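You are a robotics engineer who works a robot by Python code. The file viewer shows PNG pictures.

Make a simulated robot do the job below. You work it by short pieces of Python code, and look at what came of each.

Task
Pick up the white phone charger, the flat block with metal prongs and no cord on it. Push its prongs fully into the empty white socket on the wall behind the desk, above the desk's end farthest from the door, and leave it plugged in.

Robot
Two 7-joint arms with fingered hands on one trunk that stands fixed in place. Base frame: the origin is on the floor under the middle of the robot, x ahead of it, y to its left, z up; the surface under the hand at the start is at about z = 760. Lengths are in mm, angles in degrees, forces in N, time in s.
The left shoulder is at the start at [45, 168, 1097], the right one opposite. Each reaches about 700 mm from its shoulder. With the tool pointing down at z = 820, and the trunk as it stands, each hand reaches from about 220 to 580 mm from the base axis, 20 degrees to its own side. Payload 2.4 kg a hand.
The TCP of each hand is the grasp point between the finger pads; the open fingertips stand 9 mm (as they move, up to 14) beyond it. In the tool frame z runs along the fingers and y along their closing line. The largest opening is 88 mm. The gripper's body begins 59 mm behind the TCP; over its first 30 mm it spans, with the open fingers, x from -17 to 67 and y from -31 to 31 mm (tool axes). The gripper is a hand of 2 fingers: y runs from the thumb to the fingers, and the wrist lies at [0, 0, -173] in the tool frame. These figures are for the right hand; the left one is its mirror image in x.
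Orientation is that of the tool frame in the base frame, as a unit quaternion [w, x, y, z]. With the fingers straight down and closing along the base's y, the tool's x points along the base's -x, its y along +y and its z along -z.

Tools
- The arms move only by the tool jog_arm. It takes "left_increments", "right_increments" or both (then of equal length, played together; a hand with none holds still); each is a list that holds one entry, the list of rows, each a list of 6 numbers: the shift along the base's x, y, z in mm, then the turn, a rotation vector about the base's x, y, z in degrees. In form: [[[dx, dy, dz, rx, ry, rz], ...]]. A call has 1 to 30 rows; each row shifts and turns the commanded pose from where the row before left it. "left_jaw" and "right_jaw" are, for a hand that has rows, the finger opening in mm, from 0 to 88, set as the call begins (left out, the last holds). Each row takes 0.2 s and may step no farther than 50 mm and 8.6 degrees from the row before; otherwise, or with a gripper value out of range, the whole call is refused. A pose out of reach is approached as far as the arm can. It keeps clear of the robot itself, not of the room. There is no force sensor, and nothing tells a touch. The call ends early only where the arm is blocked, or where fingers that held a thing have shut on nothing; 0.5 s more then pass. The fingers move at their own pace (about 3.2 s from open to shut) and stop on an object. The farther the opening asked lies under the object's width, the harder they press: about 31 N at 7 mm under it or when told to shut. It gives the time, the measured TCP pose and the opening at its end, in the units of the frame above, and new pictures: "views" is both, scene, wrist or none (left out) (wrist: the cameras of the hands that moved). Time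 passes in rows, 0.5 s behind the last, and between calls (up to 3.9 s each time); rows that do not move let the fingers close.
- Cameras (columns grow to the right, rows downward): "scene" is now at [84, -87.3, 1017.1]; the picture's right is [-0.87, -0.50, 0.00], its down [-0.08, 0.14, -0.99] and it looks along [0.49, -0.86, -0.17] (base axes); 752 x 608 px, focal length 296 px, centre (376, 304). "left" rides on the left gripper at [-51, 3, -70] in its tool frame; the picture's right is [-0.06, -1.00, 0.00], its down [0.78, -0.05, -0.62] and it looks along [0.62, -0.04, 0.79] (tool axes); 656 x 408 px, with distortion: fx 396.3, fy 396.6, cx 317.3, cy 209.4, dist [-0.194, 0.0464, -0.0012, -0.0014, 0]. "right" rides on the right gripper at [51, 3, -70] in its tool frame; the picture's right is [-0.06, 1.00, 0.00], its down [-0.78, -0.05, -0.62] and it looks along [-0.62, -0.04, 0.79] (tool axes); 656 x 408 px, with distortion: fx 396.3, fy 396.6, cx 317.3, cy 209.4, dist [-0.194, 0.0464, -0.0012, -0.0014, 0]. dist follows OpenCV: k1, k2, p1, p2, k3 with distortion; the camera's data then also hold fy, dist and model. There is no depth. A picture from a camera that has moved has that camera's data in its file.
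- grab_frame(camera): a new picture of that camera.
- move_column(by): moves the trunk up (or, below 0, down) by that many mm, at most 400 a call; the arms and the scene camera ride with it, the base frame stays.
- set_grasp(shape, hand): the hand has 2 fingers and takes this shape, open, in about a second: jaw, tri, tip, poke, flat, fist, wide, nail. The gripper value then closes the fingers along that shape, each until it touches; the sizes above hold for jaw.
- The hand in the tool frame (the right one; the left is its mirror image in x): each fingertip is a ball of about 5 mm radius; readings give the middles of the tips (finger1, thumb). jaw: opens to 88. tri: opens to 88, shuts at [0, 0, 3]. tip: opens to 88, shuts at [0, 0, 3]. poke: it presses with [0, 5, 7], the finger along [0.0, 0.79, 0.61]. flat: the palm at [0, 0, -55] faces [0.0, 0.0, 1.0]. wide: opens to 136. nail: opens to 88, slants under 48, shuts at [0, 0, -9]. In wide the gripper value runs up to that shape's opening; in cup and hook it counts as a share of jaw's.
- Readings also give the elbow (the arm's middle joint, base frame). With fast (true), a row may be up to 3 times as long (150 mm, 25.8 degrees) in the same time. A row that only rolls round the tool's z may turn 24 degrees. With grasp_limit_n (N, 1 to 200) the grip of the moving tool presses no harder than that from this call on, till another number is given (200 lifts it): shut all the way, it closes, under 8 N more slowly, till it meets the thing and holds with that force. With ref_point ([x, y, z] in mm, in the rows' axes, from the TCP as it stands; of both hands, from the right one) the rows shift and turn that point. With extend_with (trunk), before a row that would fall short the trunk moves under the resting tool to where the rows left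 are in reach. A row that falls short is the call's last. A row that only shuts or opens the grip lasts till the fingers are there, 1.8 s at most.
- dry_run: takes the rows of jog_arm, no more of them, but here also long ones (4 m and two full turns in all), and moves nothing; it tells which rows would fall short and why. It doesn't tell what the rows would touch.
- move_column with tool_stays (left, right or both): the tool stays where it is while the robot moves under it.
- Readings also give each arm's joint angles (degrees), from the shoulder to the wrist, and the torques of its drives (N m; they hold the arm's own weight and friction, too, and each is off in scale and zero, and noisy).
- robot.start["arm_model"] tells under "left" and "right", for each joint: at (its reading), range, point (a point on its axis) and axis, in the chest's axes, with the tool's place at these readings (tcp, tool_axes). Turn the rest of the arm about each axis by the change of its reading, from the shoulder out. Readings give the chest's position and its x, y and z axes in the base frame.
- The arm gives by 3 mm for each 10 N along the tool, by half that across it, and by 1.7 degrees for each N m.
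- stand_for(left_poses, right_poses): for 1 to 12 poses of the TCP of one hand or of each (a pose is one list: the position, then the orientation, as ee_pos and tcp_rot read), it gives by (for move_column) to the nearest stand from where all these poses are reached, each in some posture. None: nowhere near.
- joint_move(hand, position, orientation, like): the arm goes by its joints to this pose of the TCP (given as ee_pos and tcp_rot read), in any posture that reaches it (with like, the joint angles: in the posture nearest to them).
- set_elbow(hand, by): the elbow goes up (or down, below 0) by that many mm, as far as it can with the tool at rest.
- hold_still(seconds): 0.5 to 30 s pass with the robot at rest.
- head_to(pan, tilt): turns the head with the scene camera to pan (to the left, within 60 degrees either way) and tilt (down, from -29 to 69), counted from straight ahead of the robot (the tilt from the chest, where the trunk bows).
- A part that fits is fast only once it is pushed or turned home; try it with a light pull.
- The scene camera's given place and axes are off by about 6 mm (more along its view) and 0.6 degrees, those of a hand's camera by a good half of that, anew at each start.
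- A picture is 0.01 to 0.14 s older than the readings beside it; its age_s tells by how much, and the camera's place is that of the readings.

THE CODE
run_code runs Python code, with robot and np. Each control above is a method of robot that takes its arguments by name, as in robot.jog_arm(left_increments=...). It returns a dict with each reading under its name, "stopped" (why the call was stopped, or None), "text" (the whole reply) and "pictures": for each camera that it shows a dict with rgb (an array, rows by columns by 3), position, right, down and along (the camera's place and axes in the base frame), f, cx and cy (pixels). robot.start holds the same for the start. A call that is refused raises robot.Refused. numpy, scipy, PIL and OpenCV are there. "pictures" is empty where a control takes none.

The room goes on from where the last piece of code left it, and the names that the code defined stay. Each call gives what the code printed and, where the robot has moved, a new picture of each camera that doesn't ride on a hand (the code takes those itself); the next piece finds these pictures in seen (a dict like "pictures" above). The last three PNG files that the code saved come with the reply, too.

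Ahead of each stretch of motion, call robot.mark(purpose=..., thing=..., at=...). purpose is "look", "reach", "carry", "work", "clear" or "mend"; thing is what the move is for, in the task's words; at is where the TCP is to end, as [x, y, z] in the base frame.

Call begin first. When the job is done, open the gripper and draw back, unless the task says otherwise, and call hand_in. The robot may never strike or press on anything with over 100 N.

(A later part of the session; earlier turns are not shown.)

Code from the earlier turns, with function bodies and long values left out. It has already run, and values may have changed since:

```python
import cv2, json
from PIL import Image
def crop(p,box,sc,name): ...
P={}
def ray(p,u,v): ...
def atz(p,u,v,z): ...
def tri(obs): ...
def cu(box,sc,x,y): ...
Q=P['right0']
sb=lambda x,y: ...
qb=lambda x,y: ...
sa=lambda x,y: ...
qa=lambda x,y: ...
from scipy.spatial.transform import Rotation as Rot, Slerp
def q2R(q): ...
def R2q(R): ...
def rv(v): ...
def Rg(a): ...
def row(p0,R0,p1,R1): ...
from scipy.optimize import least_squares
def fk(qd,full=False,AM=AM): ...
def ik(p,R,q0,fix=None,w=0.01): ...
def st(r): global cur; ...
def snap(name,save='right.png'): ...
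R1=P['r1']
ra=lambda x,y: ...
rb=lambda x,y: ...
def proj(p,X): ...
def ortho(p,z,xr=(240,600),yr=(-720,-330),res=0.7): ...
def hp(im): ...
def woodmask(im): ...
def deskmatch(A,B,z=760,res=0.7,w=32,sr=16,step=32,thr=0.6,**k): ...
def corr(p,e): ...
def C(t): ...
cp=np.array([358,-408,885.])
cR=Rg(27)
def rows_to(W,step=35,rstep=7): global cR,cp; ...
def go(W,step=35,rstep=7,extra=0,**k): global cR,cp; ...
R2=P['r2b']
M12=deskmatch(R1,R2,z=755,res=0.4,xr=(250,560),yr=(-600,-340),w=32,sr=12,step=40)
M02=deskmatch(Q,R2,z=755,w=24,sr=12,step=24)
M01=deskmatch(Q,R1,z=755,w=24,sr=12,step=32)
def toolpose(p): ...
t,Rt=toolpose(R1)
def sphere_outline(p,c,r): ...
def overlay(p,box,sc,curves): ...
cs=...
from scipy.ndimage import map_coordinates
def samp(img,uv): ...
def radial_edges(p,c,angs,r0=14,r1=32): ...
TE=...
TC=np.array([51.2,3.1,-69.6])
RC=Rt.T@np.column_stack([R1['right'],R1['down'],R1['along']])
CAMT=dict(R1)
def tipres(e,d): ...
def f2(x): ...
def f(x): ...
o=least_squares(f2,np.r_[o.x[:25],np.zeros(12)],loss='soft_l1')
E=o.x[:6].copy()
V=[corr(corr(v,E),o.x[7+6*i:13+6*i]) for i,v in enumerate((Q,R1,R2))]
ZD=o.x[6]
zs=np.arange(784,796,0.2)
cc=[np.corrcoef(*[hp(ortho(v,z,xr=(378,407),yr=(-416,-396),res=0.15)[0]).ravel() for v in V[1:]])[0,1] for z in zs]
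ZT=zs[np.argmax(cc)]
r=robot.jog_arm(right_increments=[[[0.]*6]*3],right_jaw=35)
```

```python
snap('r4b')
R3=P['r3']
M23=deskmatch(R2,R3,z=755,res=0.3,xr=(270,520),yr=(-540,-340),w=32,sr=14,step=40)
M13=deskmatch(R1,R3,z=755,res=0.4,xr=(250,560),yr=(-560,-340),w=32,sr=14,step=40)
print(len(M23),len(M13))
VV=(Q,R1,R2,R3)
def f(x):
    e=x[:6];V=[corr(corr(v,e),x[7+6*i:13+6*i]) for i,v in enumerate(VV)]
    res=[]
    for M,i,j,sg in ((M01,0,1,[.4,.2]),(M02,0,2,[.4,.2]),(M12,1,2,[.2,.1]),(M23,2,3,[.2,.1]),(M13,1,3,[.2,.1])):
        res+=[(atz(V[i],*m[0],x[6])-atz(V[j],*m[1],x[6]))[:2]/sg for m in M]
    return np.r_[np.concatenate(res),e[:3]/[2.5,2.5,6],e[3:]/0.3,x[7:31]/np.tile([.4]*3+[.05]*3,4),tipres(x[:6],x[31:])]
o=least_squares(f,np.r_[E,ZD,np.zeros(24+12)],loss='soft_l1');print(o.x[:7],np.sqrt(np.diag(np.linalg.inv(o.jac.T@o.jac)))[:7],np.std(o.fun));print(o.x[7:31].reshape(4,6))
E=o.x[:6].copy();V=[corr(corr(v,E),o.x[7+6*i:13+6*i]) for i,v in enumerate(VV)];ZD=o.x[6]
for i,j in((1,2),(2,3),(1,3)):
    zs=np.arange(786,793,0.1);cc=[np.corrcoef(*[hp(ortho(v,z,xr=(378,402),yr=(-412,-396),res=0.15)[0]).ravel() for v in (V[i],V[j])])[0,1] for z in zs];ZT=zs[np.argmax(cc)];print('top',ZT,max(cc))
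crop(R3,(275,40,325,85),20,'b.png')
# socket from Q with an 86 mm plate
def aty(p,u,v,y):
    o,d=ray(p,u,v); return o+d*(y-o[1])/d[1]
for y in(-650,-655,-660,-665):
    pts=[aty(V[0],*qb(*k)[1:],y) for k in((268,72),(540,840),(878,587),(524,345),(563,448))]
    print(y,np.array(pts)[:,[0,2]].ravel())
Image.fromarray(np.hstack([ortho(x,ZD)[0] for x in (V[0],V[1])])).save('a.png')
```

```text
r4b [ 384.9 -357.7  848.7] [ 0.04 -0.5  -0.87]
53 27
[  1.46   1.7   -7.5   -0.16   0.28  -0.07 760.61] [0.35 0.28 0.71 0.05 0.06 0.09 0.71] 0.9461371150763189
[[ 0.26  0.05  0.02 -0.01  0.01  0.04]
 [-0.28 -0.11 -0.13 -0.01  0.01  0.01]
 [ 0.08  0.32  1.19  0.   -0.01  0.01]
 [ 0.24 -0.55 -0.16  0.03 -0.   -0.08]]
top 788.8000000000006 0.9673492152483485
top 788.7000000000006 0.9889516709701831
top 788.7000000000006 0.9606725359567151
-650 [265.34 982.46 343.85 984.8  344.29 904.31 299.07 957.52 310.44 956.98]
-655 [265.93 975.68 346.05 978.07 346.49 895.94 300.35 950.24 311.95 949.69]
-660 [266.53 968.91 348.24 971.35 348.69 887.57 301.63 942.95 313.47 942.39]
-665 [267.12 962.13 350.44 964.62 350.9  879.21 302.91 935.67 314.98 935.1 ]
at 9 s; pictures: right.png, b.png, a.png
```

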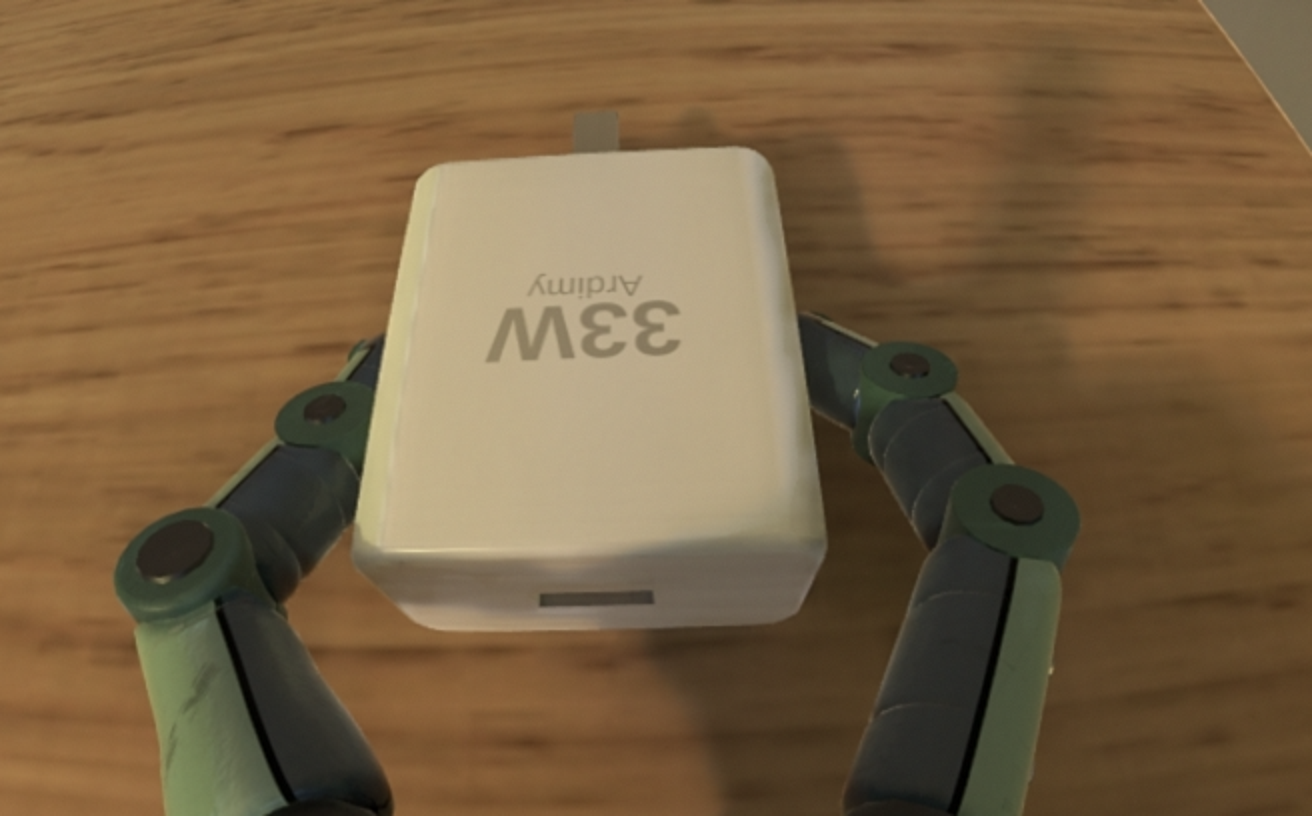

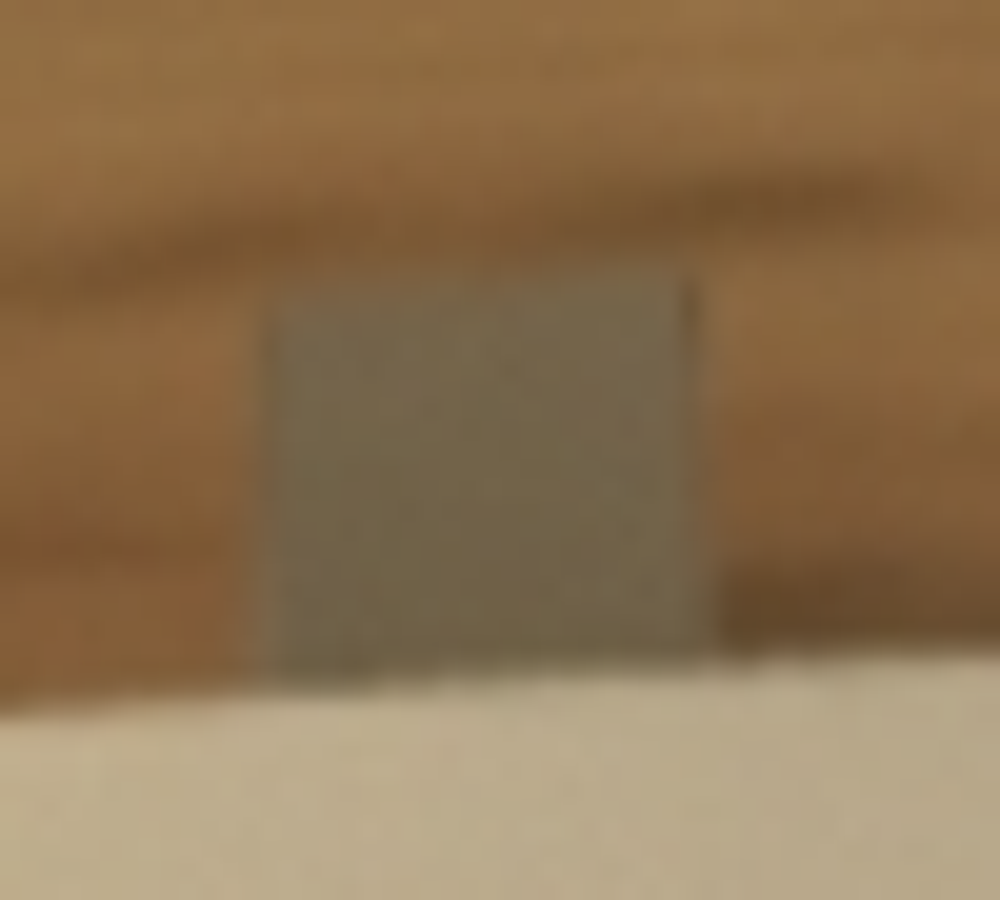

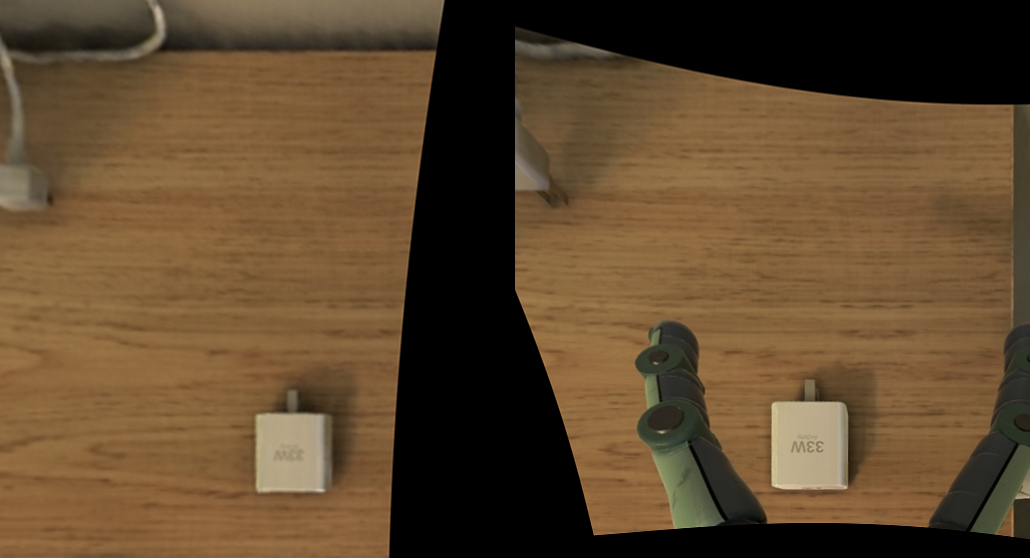

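```python
RI=rv([0,90,0])@Rg(22)
W=[([389,-405,790],Rg(22)),([387,-412,812],rv([0,6,0])@Rg(22)),([372,-475,880],rv([0,48,0])@Rg(22)),([348,-556,918],RI)]
rows=rows_to(W,step=25,rstep=7.5);print(len(rows))
print(robot.dry_run(right_increments=[rows+[row(W[-1][0],RI,[308,-610,938],RI),[0,-35,0,0,0,0]]])['text'])
```

```text
14
every row is in reach
right fingertips at the last pose, as now bent (base frame): [[307.0, -648.0, 960.0], [307.0, -648.0, 910.0]]
at 9 s; pictures: scene
```

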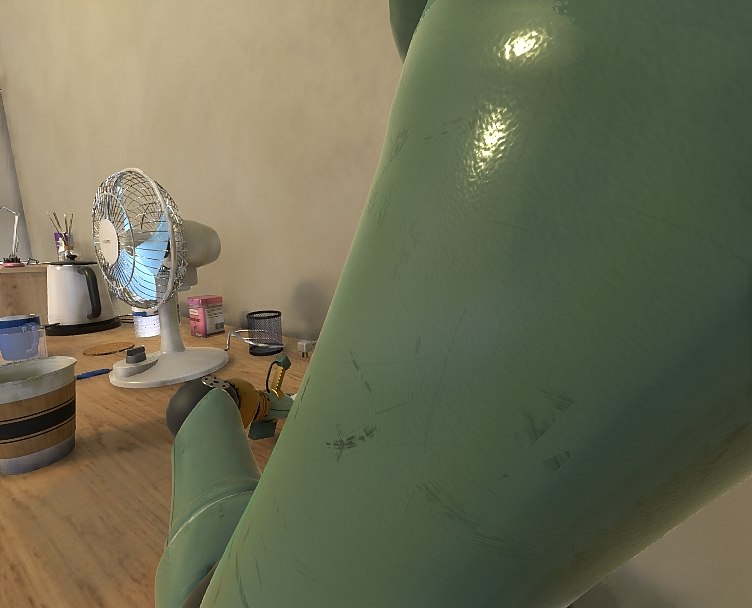

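```python
robot.mark(purpose='carry',thing='white phone charger',at=[308,-612,938])
r=go(W,step=25,rstep=7.5,right_jaw=28);snap('r5');
```

```text
t 13.4 stop None pos [347.2, -558.5, 917.8] rot [0.693, 0.695, -0.134, -0.136] open 38.9 
 q [38.0, 16.0, 30.0, 66.9, 88.9, 78.0, -102.7] tau [7.14, 2.62, -0.13, 3.33, -0.44, -0.01, -0.01] elbow [202.4, -257.2, 894.2] tips [[0.1, 21.8, 2.8], [-0.3, -28.7, 3.4]]
 err [-0.8  -2.5  -0.2   0.19  0.13 -0.02]
r5 [ 422.2 -510.3  920.4] [-0.87 -0.5  -0.04]
at 13 s; pictures: scene, right.png
```

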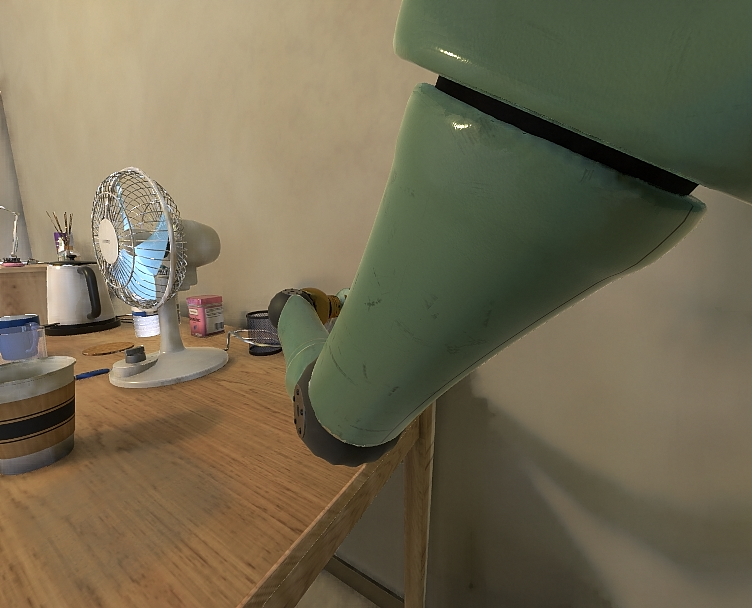

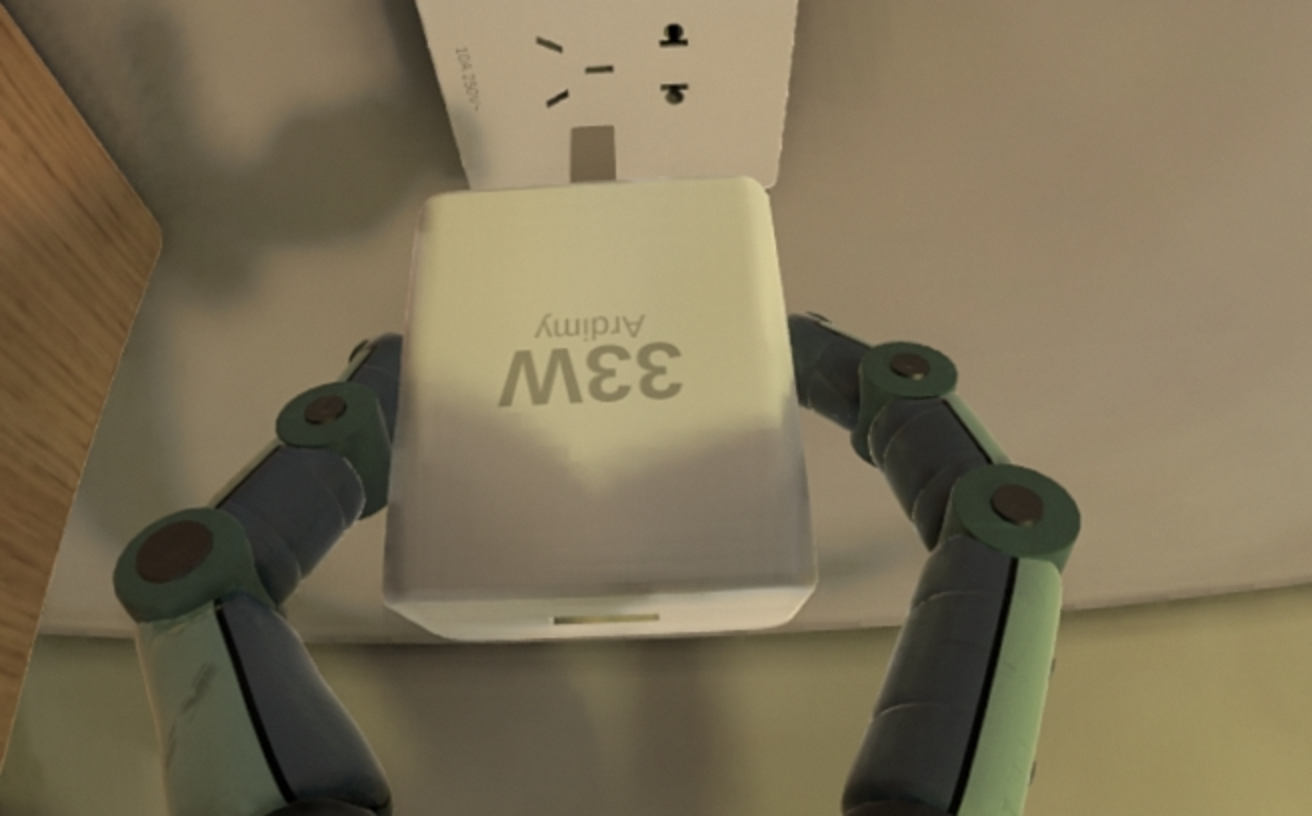

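```python
R5=snap('r5b')
d=np.abs(R5['rgb'].astype(int)-P['r5']['rgb'].astype(int)).sum(-1)
Image.fromarray(np.clip(d*3,0,255).astype(np.uint8)).save('b.png')
print('tip',*tri([(V[1],*cu((240,212),20,408,205)),(V[2],*cu((295,140),20,468,218)),(V[3],*cu((275,40),20,480,277))]))
ZT=788.7
Image.fromarray(np.hstack([ortho(x,ZT,xr=(360,420),yr=(-450,-365),res=0.1)[0] for x in V[1:]])).save('a.png')
```

```text
r5b [ 422.2 -510.3  920.4] [-0.87 -0.5  -0.04]
tip [ 389.73 -445.76  781.3 ] [0.02 0.04 0.06]
at 13 s; pictures: right.png, b.png, a.png
```

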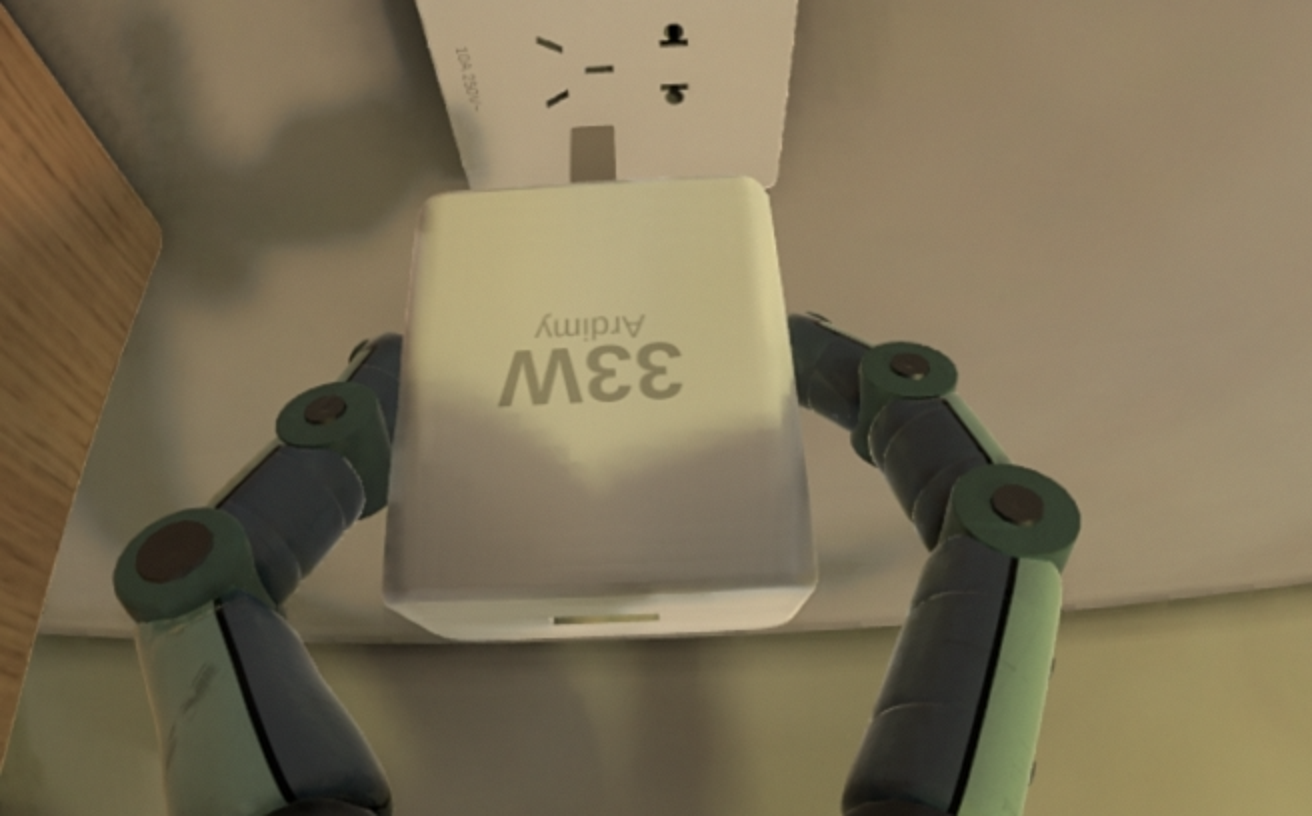

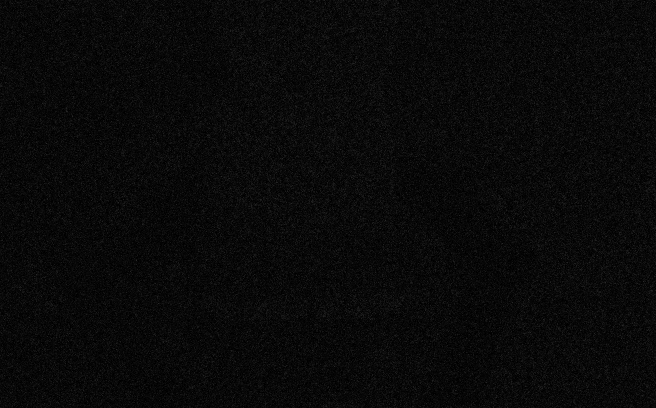

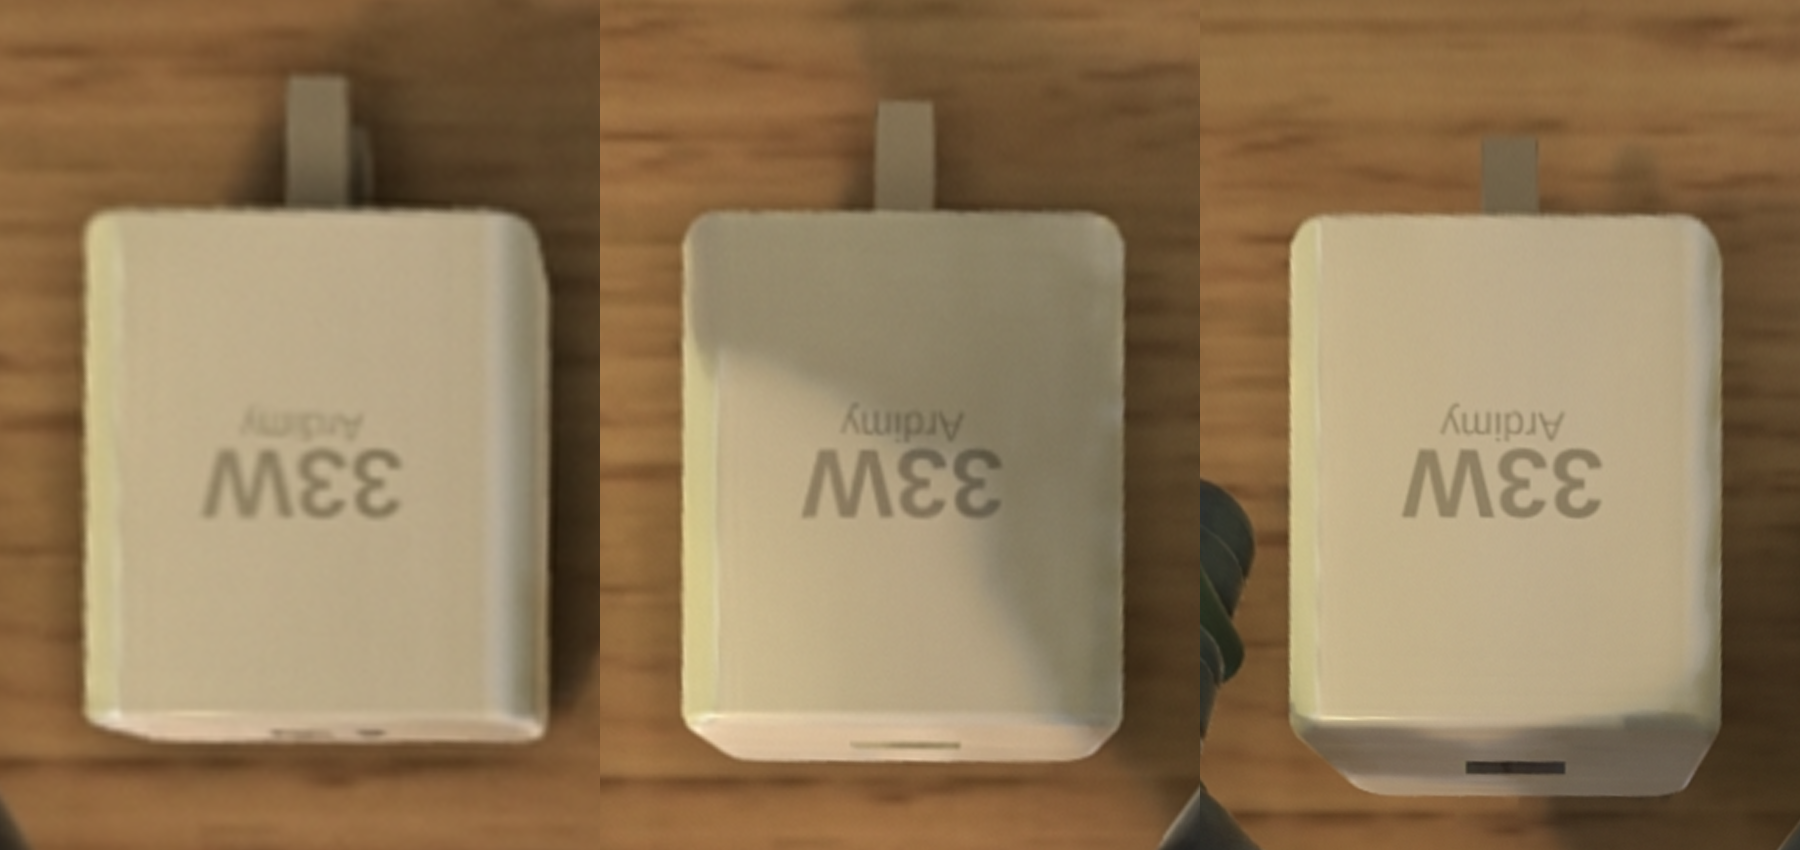

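```python
from scipy.spatial import ConvexHull
from scipy.ndimage import gaussian_filter1d
KK=np.array([[396.3,0,317.3],[0,396.6,209.4],[0,0,1]]);DD=np.array(Q['dist'])
def und(uv): return cv2.undistortPointsIter(np.asarray(uv,float).reshape(-1,1,2),KK,DD,None,None,(3,100,1e-9)).reshape(-1,2)
CAM0=dict(Q);CAM0.update(position=np.zeros(3),right=np.eye(3)[0],down=np.eye(3)[1],along=np.eye(3)[2])
def dis(xy): xy=np.asarray(xy); return proj(CAM0,np.concatenate([xy,np.ones(xy.shape[:-1]+(1,))],-1))
def camR(p): return np.column_stack([p['right'],p['down'],p['along']])
def body(g):
    Wd,L,H,r,b=g[:5];pts=[];th=np.linspace(0,np.pi/2,7)
    for y,ins in((-L/2,b),(-L/2+.3*b,.3*b),(-L/2+b,0),(L/2-b,0),(L/2-.3*b,.3*b),(L/2,b)):
        for sx in(-1,1):
            for sz in(-1,1): pts.append(np.c_[sx*(Wd/2-r+(r-ins)*np.cos(th)),np.full(7,y),sz*(H/2-r+(r-ins)*np.sin(th))])
    return np.vstack(pts)
def prong(g,sg=1):
    L=g[1];pl,pw,pz=g[5:8]
    return np.array([[sx*w,y,sg*pz+sz*t] for y,w,t in((-L/2,pw/2,.75),(-L/2-pl+2.5,pw/2,.75),(-L/2-pl,pw/2-.2,g[8])) for sx in(-1,1) for sz in(-1,1)])
def usb(g): return np.array([[sx*g[9]/2,g[1]/2,g[11]+sz*g[10]/2] for sx in(-1,1) for sz in(-1,1)])
def hull(X,T):
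    Y=X@T[0].T+T[1];xy=Y[:,:2]/Y[:,2:];h=ConvexHull(xy);return xy[h.vertices],h.equations
def sd(eq,xy): return (xy@eq[:,:2].T+eq[:,2]).max(1)*396
def edges(p,poly,sp=3,rng=4,thr=6,keep=None):
    out=[];n=len(poly);seg=np.roll(poly,-1,0)-poly;ln=np.linalg.norm(seg,axis=1);cs=np.r_[0,np.cumsum(ln)];ts=np.arange(-rng,rng+.01,0.1)
    ss=np.arange(0,cs[-1],sp/396);i=np.searchsorted(cs,ss,'right')-1;d=seg[i]/ln[i,None];x=poly[i]+d*(ss-cs[i])[:,None];nn=np.c_[d[:,1],-d[:,0]]
    if keep is not None: k=keep(x);x=x[k];nn=nn[k];d=d[k]
    if len(x)==0: return np.zeros((0,2))
    L_=x[:,None]+nn[:,None]*ts[None,:,None]/396
    v=sum(samp(p['rgb'],dis(L_+d[:,None]*o_/396)) for o_ in(-1,0,1))/3;g=np.linalg.norm(gaussian_filter1d(v,5,axis=1,order=1,mode='nearest'),axis=-1)*10
    j=g.argmax(1);ok=(g.max(1)>thr)&(j>8)&(j<len(ts)-9)
    return L_[np.arange(len(x)),j][ok]
def detect(p,g,T,rng=4,useprong=True):
    hb,eb=hull(body(g),T);hp_,_=hull(prong(g),T);hu,_=hull(usb(g),T)
    return [edges(p,hb,rng=rng),edges(p,hp_,sp=1.5,rng=rng,keep=lambda x:(sd(eb,x)>3)&useprong),edges(p,hu,sp=4,rng=min(rng,2))]
def eres(g,T,D): return np.concatenate([sd(hull(X,T)[1],d) for X,d in zip((body(g),prong(g),usb(g)),D) if len(d)])
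def Tcam(p,R,t): Rc=camR(p); return (Rc.T@R,Rc.T@(t-p['position']))
g=np.array([45,52,28,4.5,1.2,16,6.3,6.35,0.4,12,4.5,0]);x=np.r_[g,389.7,-403.6,774.7,0];x0=x.copy()
for it in range(3):
    Ts=lambda x:[Tcam(v,rv([0,0,x[15]]),x[12:15]) for v in V[1:]]
    Ds=[detect(v,x[:12],T,rng=(4,3,2.5)[it]) for v,T in zip(V[1:],Ts(x))];Ds[0][2]=Ds[1][2]=np.zeros((0,2))
    oo=least_squares(lambda x:np.r_[np.concatenate([eres(x[:12],T,D) for T,D in zip(Ts(x),Ds)])/0.3,(x[14]+x[2]/2-ZT)/0.05,(x[14]-x[2]/2-ZD)/0.1,(x-x0)/1.0,(x[8]-.4)/.1],x,loss='cauchy');x=oo.x
print(x,np.median(np.abs(oo.fun))*0.3);g=x[:12].copy();C0=x[12:15].copy();RC0=rv([0,0,x[15]])
def showfit(p,g,T,D,box=(165,0,435,335),sc=3,extra=[]):
    cs=[]
    for X in(body(g),prong(g),usb(g)):
        h=hull(X,T)[0];h=np.vstack([np.linspace(a,b,8) for a,b in zip(h,np.roll(h,-1,0))]);cs.append((dis(h),(255,0,0)))
    im=overlay(p,box,sc,cs+extra)
    for d in D:
        if len(d):
            for u in (dis(d)+.5-box[:2])*sc: cv2.circle(im,(int(u[0]),int(u[1])),1,(0,255,255),-1)
    return im
Image.fromarray(np.hstack([showfit(v,g,T,D,box=(165,40,435,375),sc=2) for v,T,D in zip(V[1:],Ts(x),Ds)])).save('a.png')
T3=Ts(x)[2]
```

```text
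[  46.12   52.16   27.89    5.16    1.63   15.64    6.16    6.65    0.46   12.47    4.77    0.16  389.88 -403.69  774.59   -0.13] 0.10085367344673951
at 13 s; pictures: a.png
```

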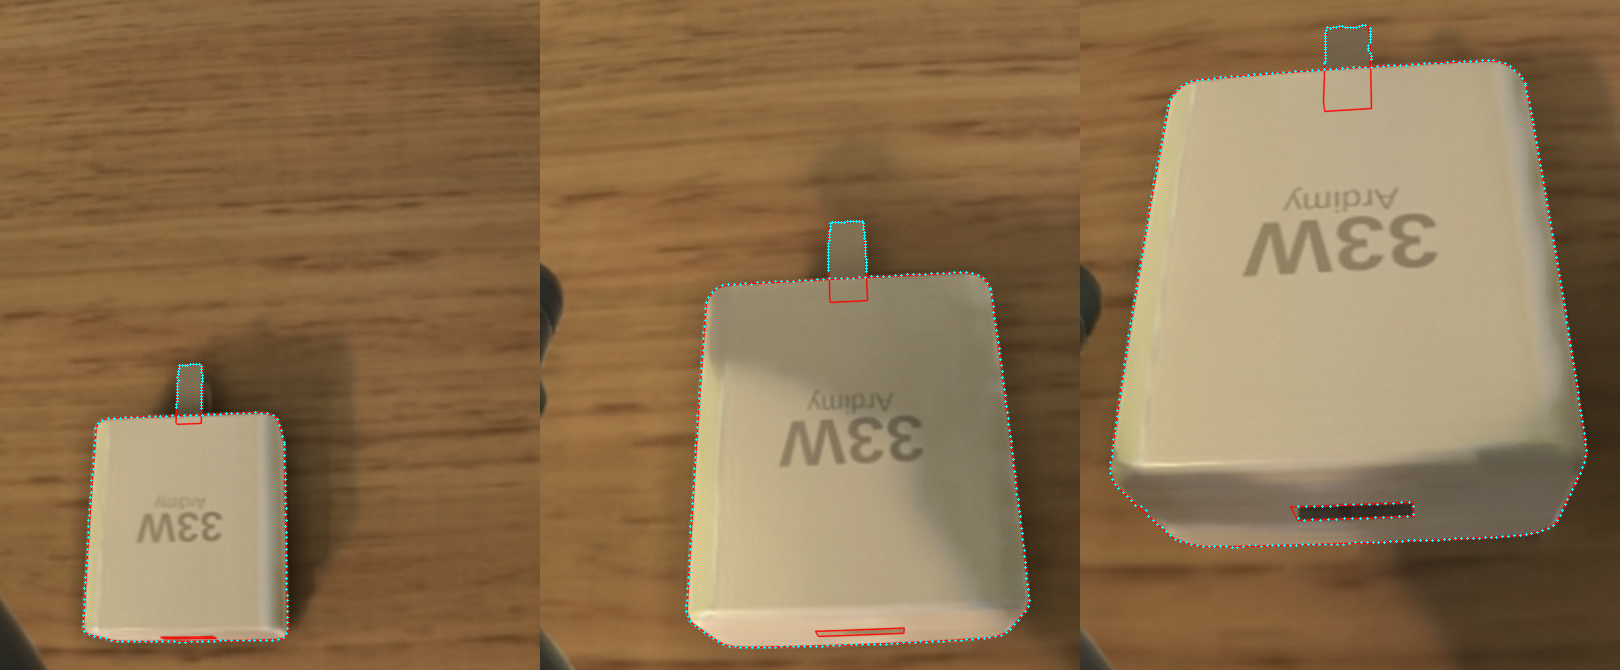

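```python
def pT(T,X): Y=np.asarray(X)@T[0].T+T[1]; return dis(Y[...,:2]/Y[...,2:])
def dT(T,x): return (T[0]@rv(x[3:6]),T[1]+T[0]@x[:3])
def toptex(p,T,res=0.15):
    xs=np.arange(14,-14,-res);ys=np.arange(-10,10,res);G=np.stack([*np.meshgrid(xs,ys),np.full((len(ys),len(xs)),g[2]/2)],-1);uv=pT(T,G).astype(np.float32)
    return hp(cv2.remap(p['rgb'],uv[...,0],uv[...,1],cv2.INTER_CUBIC)),G
TEX,TG=toptex(V[3],T3)
def textm(p,T,sr=10):
    b,_=toptex(p,T);out=[]
    for i,j,h,w in((80,50,28,24),(80,95,28,24),(80,138,28,24),(38,70,15,22),(38,115,15,22)):
        c=cv2.matchTemplate(b[i-h-sr:i+h+sr+1,j-w-sr:j+w+sr+1],TEX[i-h:i+h+1,j-w:j+w+1],cv2.TM_CCOEFF_NORMED);y,x=np.unravel_index(c.argmax(),c.shape)
        if c.max()<.6 or min(x,y)==0 or max(x,y)==2*sr: continue
        dx=x-sr+0.5*(c[y,x-1]-c[y,x+1])/(c[y,x-1]-2*c[y,x]+c[y,x+1]);dy=y-sr+0.5*(c[y-1,x]-c[y+1,x])/(c[y-1,x]-2*c[y,x]+c[y+1,x])
        out.append((TG[i,j],pT(T,TG[i,j]+[-dx*.15,dy*.15,0])))
    return out
def fitT(p,T,rngs=(5,4,3,2.5),useprong=True):
    for rng in rngs:
        D=detect(p,g,T,rng,useprong);tm=textm(p,T);D[2]=np.zeros((0,2))
        o_=least_squares(lambda x:np.r_[eres(g,dT(T,x),D)/0.3,np.ravel([(pT(dT(T,x),X)-u)/0.3 for X,u in tm]*5)],np.zeros(6),loss='cauchy');T=dT(T,o_.x)
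    print('fit med px',round(np.median(np.abs(o_.fun))*.3,2),'text',len(tm),'sd',np.sqrt(np.diag(np.linalg.inv(o_.jac.T@o_.jac))));return T,D
def rel(Ta,Tb): return np.r_[Ta[0].T@(Tb[1]-Ta[1]),np.degrees(Rot.from_matrix(Ta[0].T@Tb[0]).as_rotvec())]
# coarse init from a few points
def back(T,uv,ax,val):
    d=T[0].T@np.r_[und([uv])[0],1];o_=-T[0].T@T[1];return o_+d*(val-o_[ax])/d[ax]
h2=lambda x,y:np.array([x/2-.25,y/2-.25])
KP=np.array([back(T3,h2(597,108),2,7),back(T3,h2(497,356),2,14),back(T3,h2(686,333),2,14),back(T3,h2(549,594),1,26),back(T3,h2(663,589),1,26)])
def initT(uvs): return dT(T3,least_squares(lambda x:np.r_[(pT(dT(T3,x),KP)-np.array([h2(*u) for u in uvs])).ravel(),x[4]*.5],np.zeros(6)).x)
T4,D4=fitT(P['r4b'],initT([(596,112),(489,361),(680,340),(539,601),(653,597)]));print('r4',rel(T3,T4))
T5,D5=fitT(R5,initT([(592,126),(502,406),(682,383),(553,621),(659,617)]));print('r5',rel(T3,T5))
CT=corr(CAMT,E)
def tips_in_charger(T,tips): return [T[0].T@(camR(CT).T@(np.array(t)-CT['position'])-T[1]) for t in tips]
print(tips_in_charger(T4,cur['right_fingertips']),tips_in_charger(T5,cur['right_fingertips']))
ex=[(sphere_outline(CT,np.array(t),5.3),(0,255,0)) for t in cur['right_fingertips']]
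Image.fromarray(np.hstack([showfit(P['r4b'],g,T4,D4,extra=ex),showfit(R5,g,T5,D5,extra=ex)])).save('a.png')
crop(R5,(255,0,365,100),10,'b.png')
```

```text
fit med px 0.1 text 5 sd [0.01 0.01 0.01 0.04 0.05 0.02]
r4 [ 0.73  0.73 -0.1  -0.05 -0.17 -0.63]
fit med px 0.16 text 5 sd [0.01 0.01 0.02 0.04 0.08 0.02]
r5 [ 0.78  0.78 -5.97 -5.51 -0.42  0.34]
[array([-24.42,  -3.37,  -0.04]), array([26.08, -3.02, -0.56])] [array([-24.49,  -3.55,   5.62]), array([26.01, -4.  ,  4.85])]
at 13 s; pictures: a.png, b.png
```

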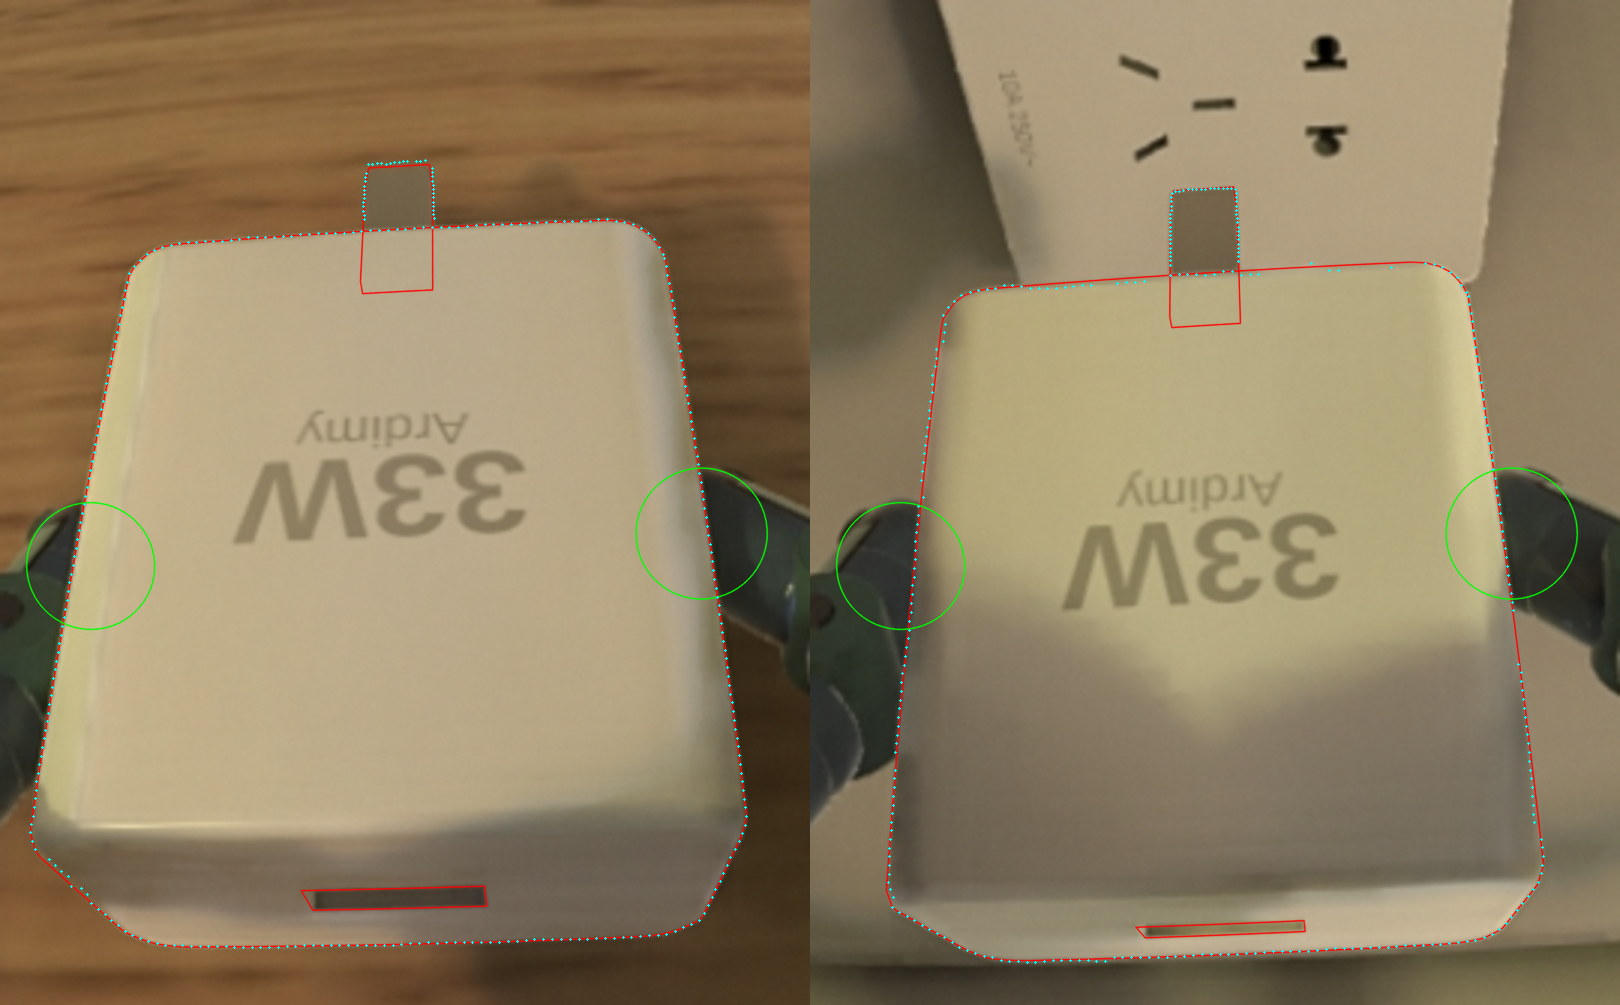

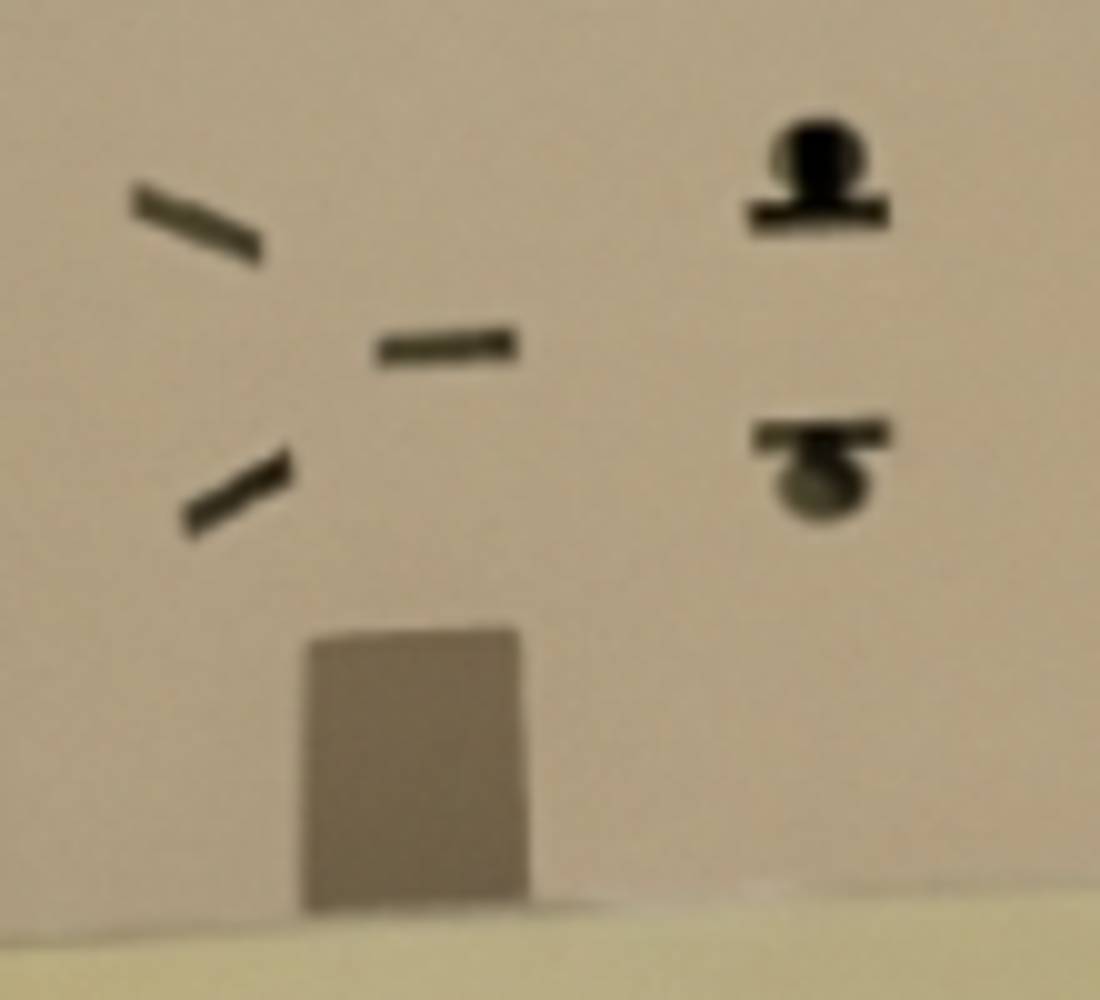

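```python
V5=corr(R5,E)
c5=lambda x,y:(V5,*cu((255,0),10,x,y));q0=lambda x,y:(V[0],*qb(x,y)[1:])
for n,a,b in[('gnd',c5(447,348),q0(623,353)),('l',c5(237,494),q0(690,391)),('r',c5(197,224),q0(647,268)),('near',c5(822,434),q0(563,448)),('far',c5(819,216),q0(524,345))]:
    print(n,*tri([a,b]))
def orthoy(p,y,xr=(255,360),zr=(870,975),res=0.125):
    xs=np.arange(xr[1],xr[0],-res);zs=np.arange(zr[1],zr[0],-res);X,Z=np.meshgrid(xs,zs)
    G=np.stack([X,np.full(X.shape,y),Z],-1);uv=proj(p,G).astype(np.float32)
    return cv2.remap(p['rgb'],uv[...,0],uv[...,1],cv2.INTER_CUBIC),G
ys=tri([c5(447,348),q0(623,353)])[0][1]
Image.fromarray(np.hstack([orthoy(v,ys)[0] for v in(V[0],V5)])).save('a.png')
print('cam in tool',[ (q2R(P[k]['rot']).T@(P[k]['position']-P[k]['tcp'])) for k in('r1','r2','r3','r4','r5')])
```

```text
gnd [ 310.27 -669.33  911.09] [0.11 0.11]
l [ 313.46 -662.27  903.82] [5.1 5.1]
r [ 307.72 -676.5   896.23] [5.47 5.47]
near [ 312.46 -664.32  930.9 ] [4.2 4.2]
far [ 308.24 -674.48  927.32] [4.68 4.68]
cam in tool [array([ 51.44,   4.34, -69.5 ]), array([ 51.64,   3.46, -69.73]), array([ 50.37,   2.61, -70.08]), array([ 50.36,   2.75, -70.07]), array([ 51.45,   2.61, -72.81])]
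at 13 s; pictures: a.png
```

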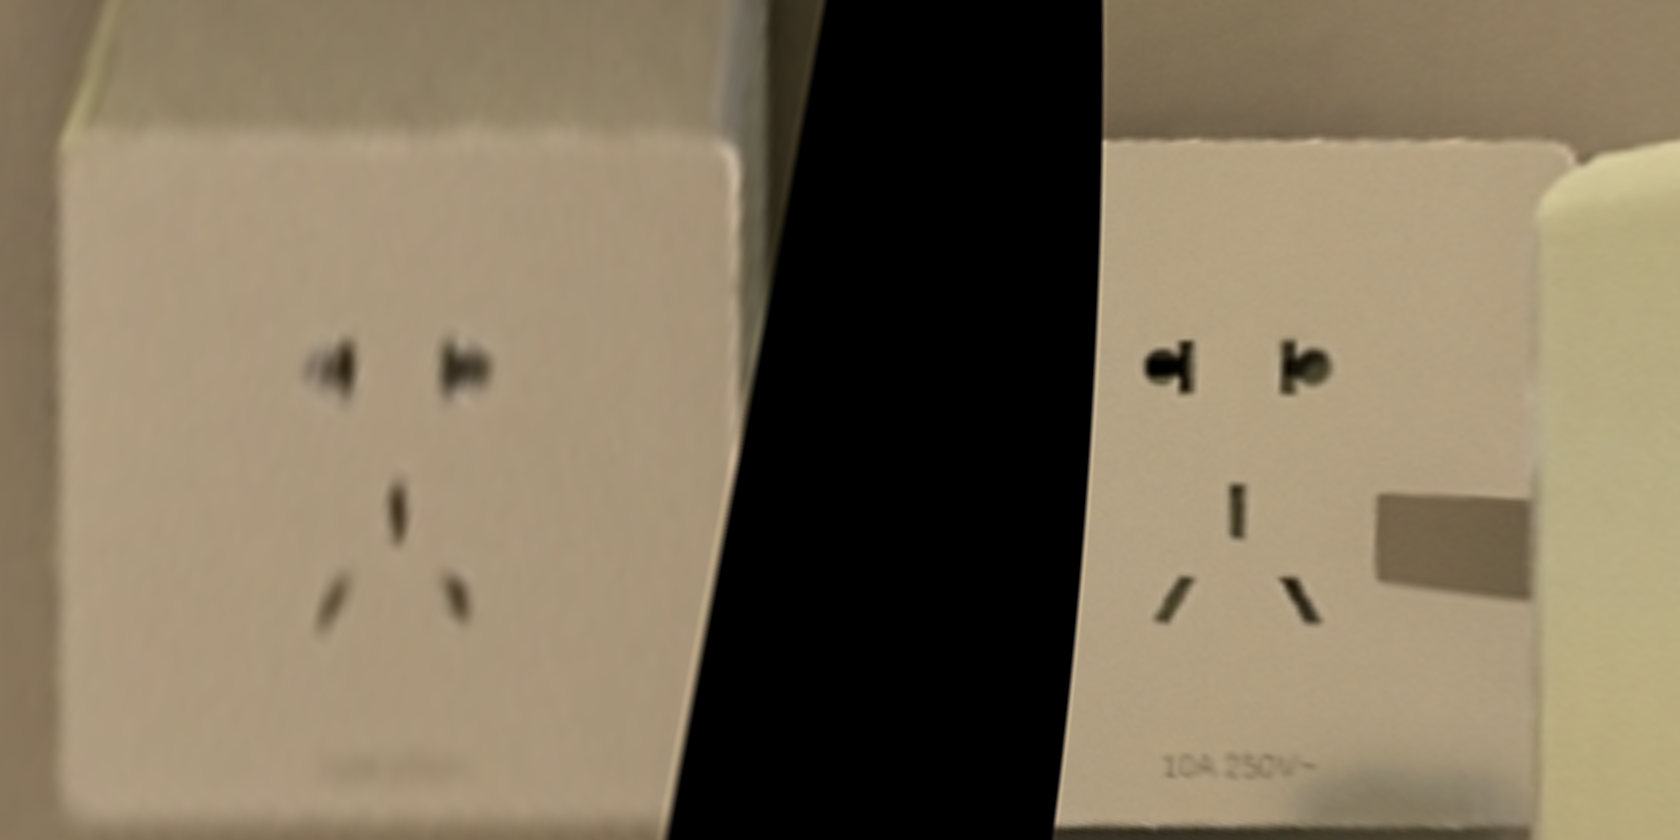

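```python
# socket frame: base axes, origin on the face between the two flat slots
def rect(cx,cz,w,l,a):
    c,s_=np.cos(np.radians(a)),np.sin(np.radians(a))
    return np.array([[cx+c*i*w/2+s_*j*l/2,0,cz-s_*i*w/2+c*j*l/2] for i in(-1,1) for j in(-1,1)])
def circ(cx,r): th=np.linspace(0,2*np.pi,24,endpoint=False);return np.c_[cx+r*np.cos(th),0*th,r*np.sin(th)]
def sparts(h):
    w,l,sp,gz,lx,lz,la,cx,cr,pz,pw=h
    pl=body([pw,30,pw,3,1.0])+[0,-15,pz]
    return [rect(sp,0,w,l,0),rect(-sp,0,w,l,0),rect(0,gz,w,l,0),rect(lx,lz,w,l,-la),rect(-lx,lz,w,l,la),circ(cx,cr),circ(-cx,cr),pl]
h=np.array([2,6.8,6.35,-18,7.9,-29,30,9.5,2.3,-14.5,86])
def sdetect(p,h,Ts,Tc,rng=2):
    H=[hull(X,Ts) for X in sparts(h)];occ=[hull(X,Tc)[1] for X in(body(g),prong(g),prong(g,-1))];out=[]
    for k,(poly,eq) in enumerate(H):
        oth={0:[5],1:[6],5:[0],6:[1]}.get(k,[])
        def keep(x):
            u=dis(x);m=(u[:,1]>3)&(u[:,0]>3)&(u[:,0]<650)&(u[:,1]<150)&(np.abs(x).max(1)<.9)
            for e in occ: m&=sd(e,x)>(5 if k==7 else 3)
            for j in oth: m&=sd(H[j][1],x)>2
            return m
        out.append(edges(p,poly,sp=3 if k==7 else 1,rng=rng+(1 if k==7 else 0),keep=keep,thr=6 if k==7 else 15))
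    return out
def sres(h,Ts,D): return np.concatenate([sd(hull(X,Ts)[1],d)*(0.6 if k==7 else 1) for k,(X,d) in enumerate(zip(sparts(h),D)) if len(d)])
def sshow(p,h,Ts,D,Tc,Dc,box,sc):
    ex=[]
    for X in sparts(h):
        hh=hull(X,Ts)[0];hh=np.vstack([np.linspace(a,b,8) for a,b in zip(hh,np.roll(hh,-1,0))]);hh=hh[np.abs(hh).max(1)<1];
        if len(hh)>1: ex.append((dis(hh),(0,255,0)))
    return showfit(p,g,Tc,Dc+D,box=box,sc=sc,extra=ex)
S0=np.array([310.27,-669.33,929.1]);h0=h.copy();x=np.r_[h,S0,0,0,0];xi=x.copy()
for it in range(3):
    TS=lambda x:Tcam(V5,rv(x[14:17]),x[11:14])
    DS5=sdetect(R5,x[:11],TS(x),T5)
    oo=least_squares(lambda x:np.r_[sres(x[:11],TS(x),DS5)/.3,(x-xi)/np.r_[.5,.5,.05,1,1,1,3,1,1,2,.1,2,2,2,.3,.3,.3]],x,loss='soft_l1');x=oo.x
print(x,np.median(np.abs(oo.fun))*.3);h=x[:11].copy();S0=x[11:14].copy();TS5=TS(x)
Image.fromarray(sshow(R5,h,TS5,DS5,T5,D5,(195,0,415,110),7)).save('a.png')
RT=rv([0,90,0]);TIP=np.array([0,-41.9,0])
def report(Ts,Tc):
    Rr=Ts[0].T@Tc[0];tr=Ts[0].T@(Tc[1]-Ts[1]);tip=Rr@TIP+tr;ang=np.degrees(Rot.from_matrix(Rr@RT.T).as_rotvec())
    print('tip mid rel slots',tip,'angles',ang);return tip,ang
def tip_in_tool(Tc): return camR(CT)@(Tc[0]@TIP+Tc[1])+CT['position']
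def plan(Ts,Tc,want,rot=True):
    tip,ang=report(Ts,Tc);tt=tip_in_tool(Tc);Rn=rv(-ang)@cR if rot else cR
    return cp+cR@tt+(np.array(want)-tip)-Rn@tt,Rn
print(plan(TS5,T5,[0,14,0]))
```

```text
[   1.71    6.63    6.38  -17.91    7.84  -28.91   30.72    9.32    2.18  -14.46   86.    310.9  -668.63  929.11    0.17   -0.1    -0.13] 0.09131008517073164
tip mid rel slots [ 34.92  71.56 -15.23] angles [0.29 0.04 5.72]
(array([ 317.18, -614.04,  933.02]), array([[ 0.89, -0.  , -0.47],
       [-0.47,  0.01, -0.89],
       [ 0.  ,  1.  ,  0.  ]]))
at 13 s; pictures: a.png
```

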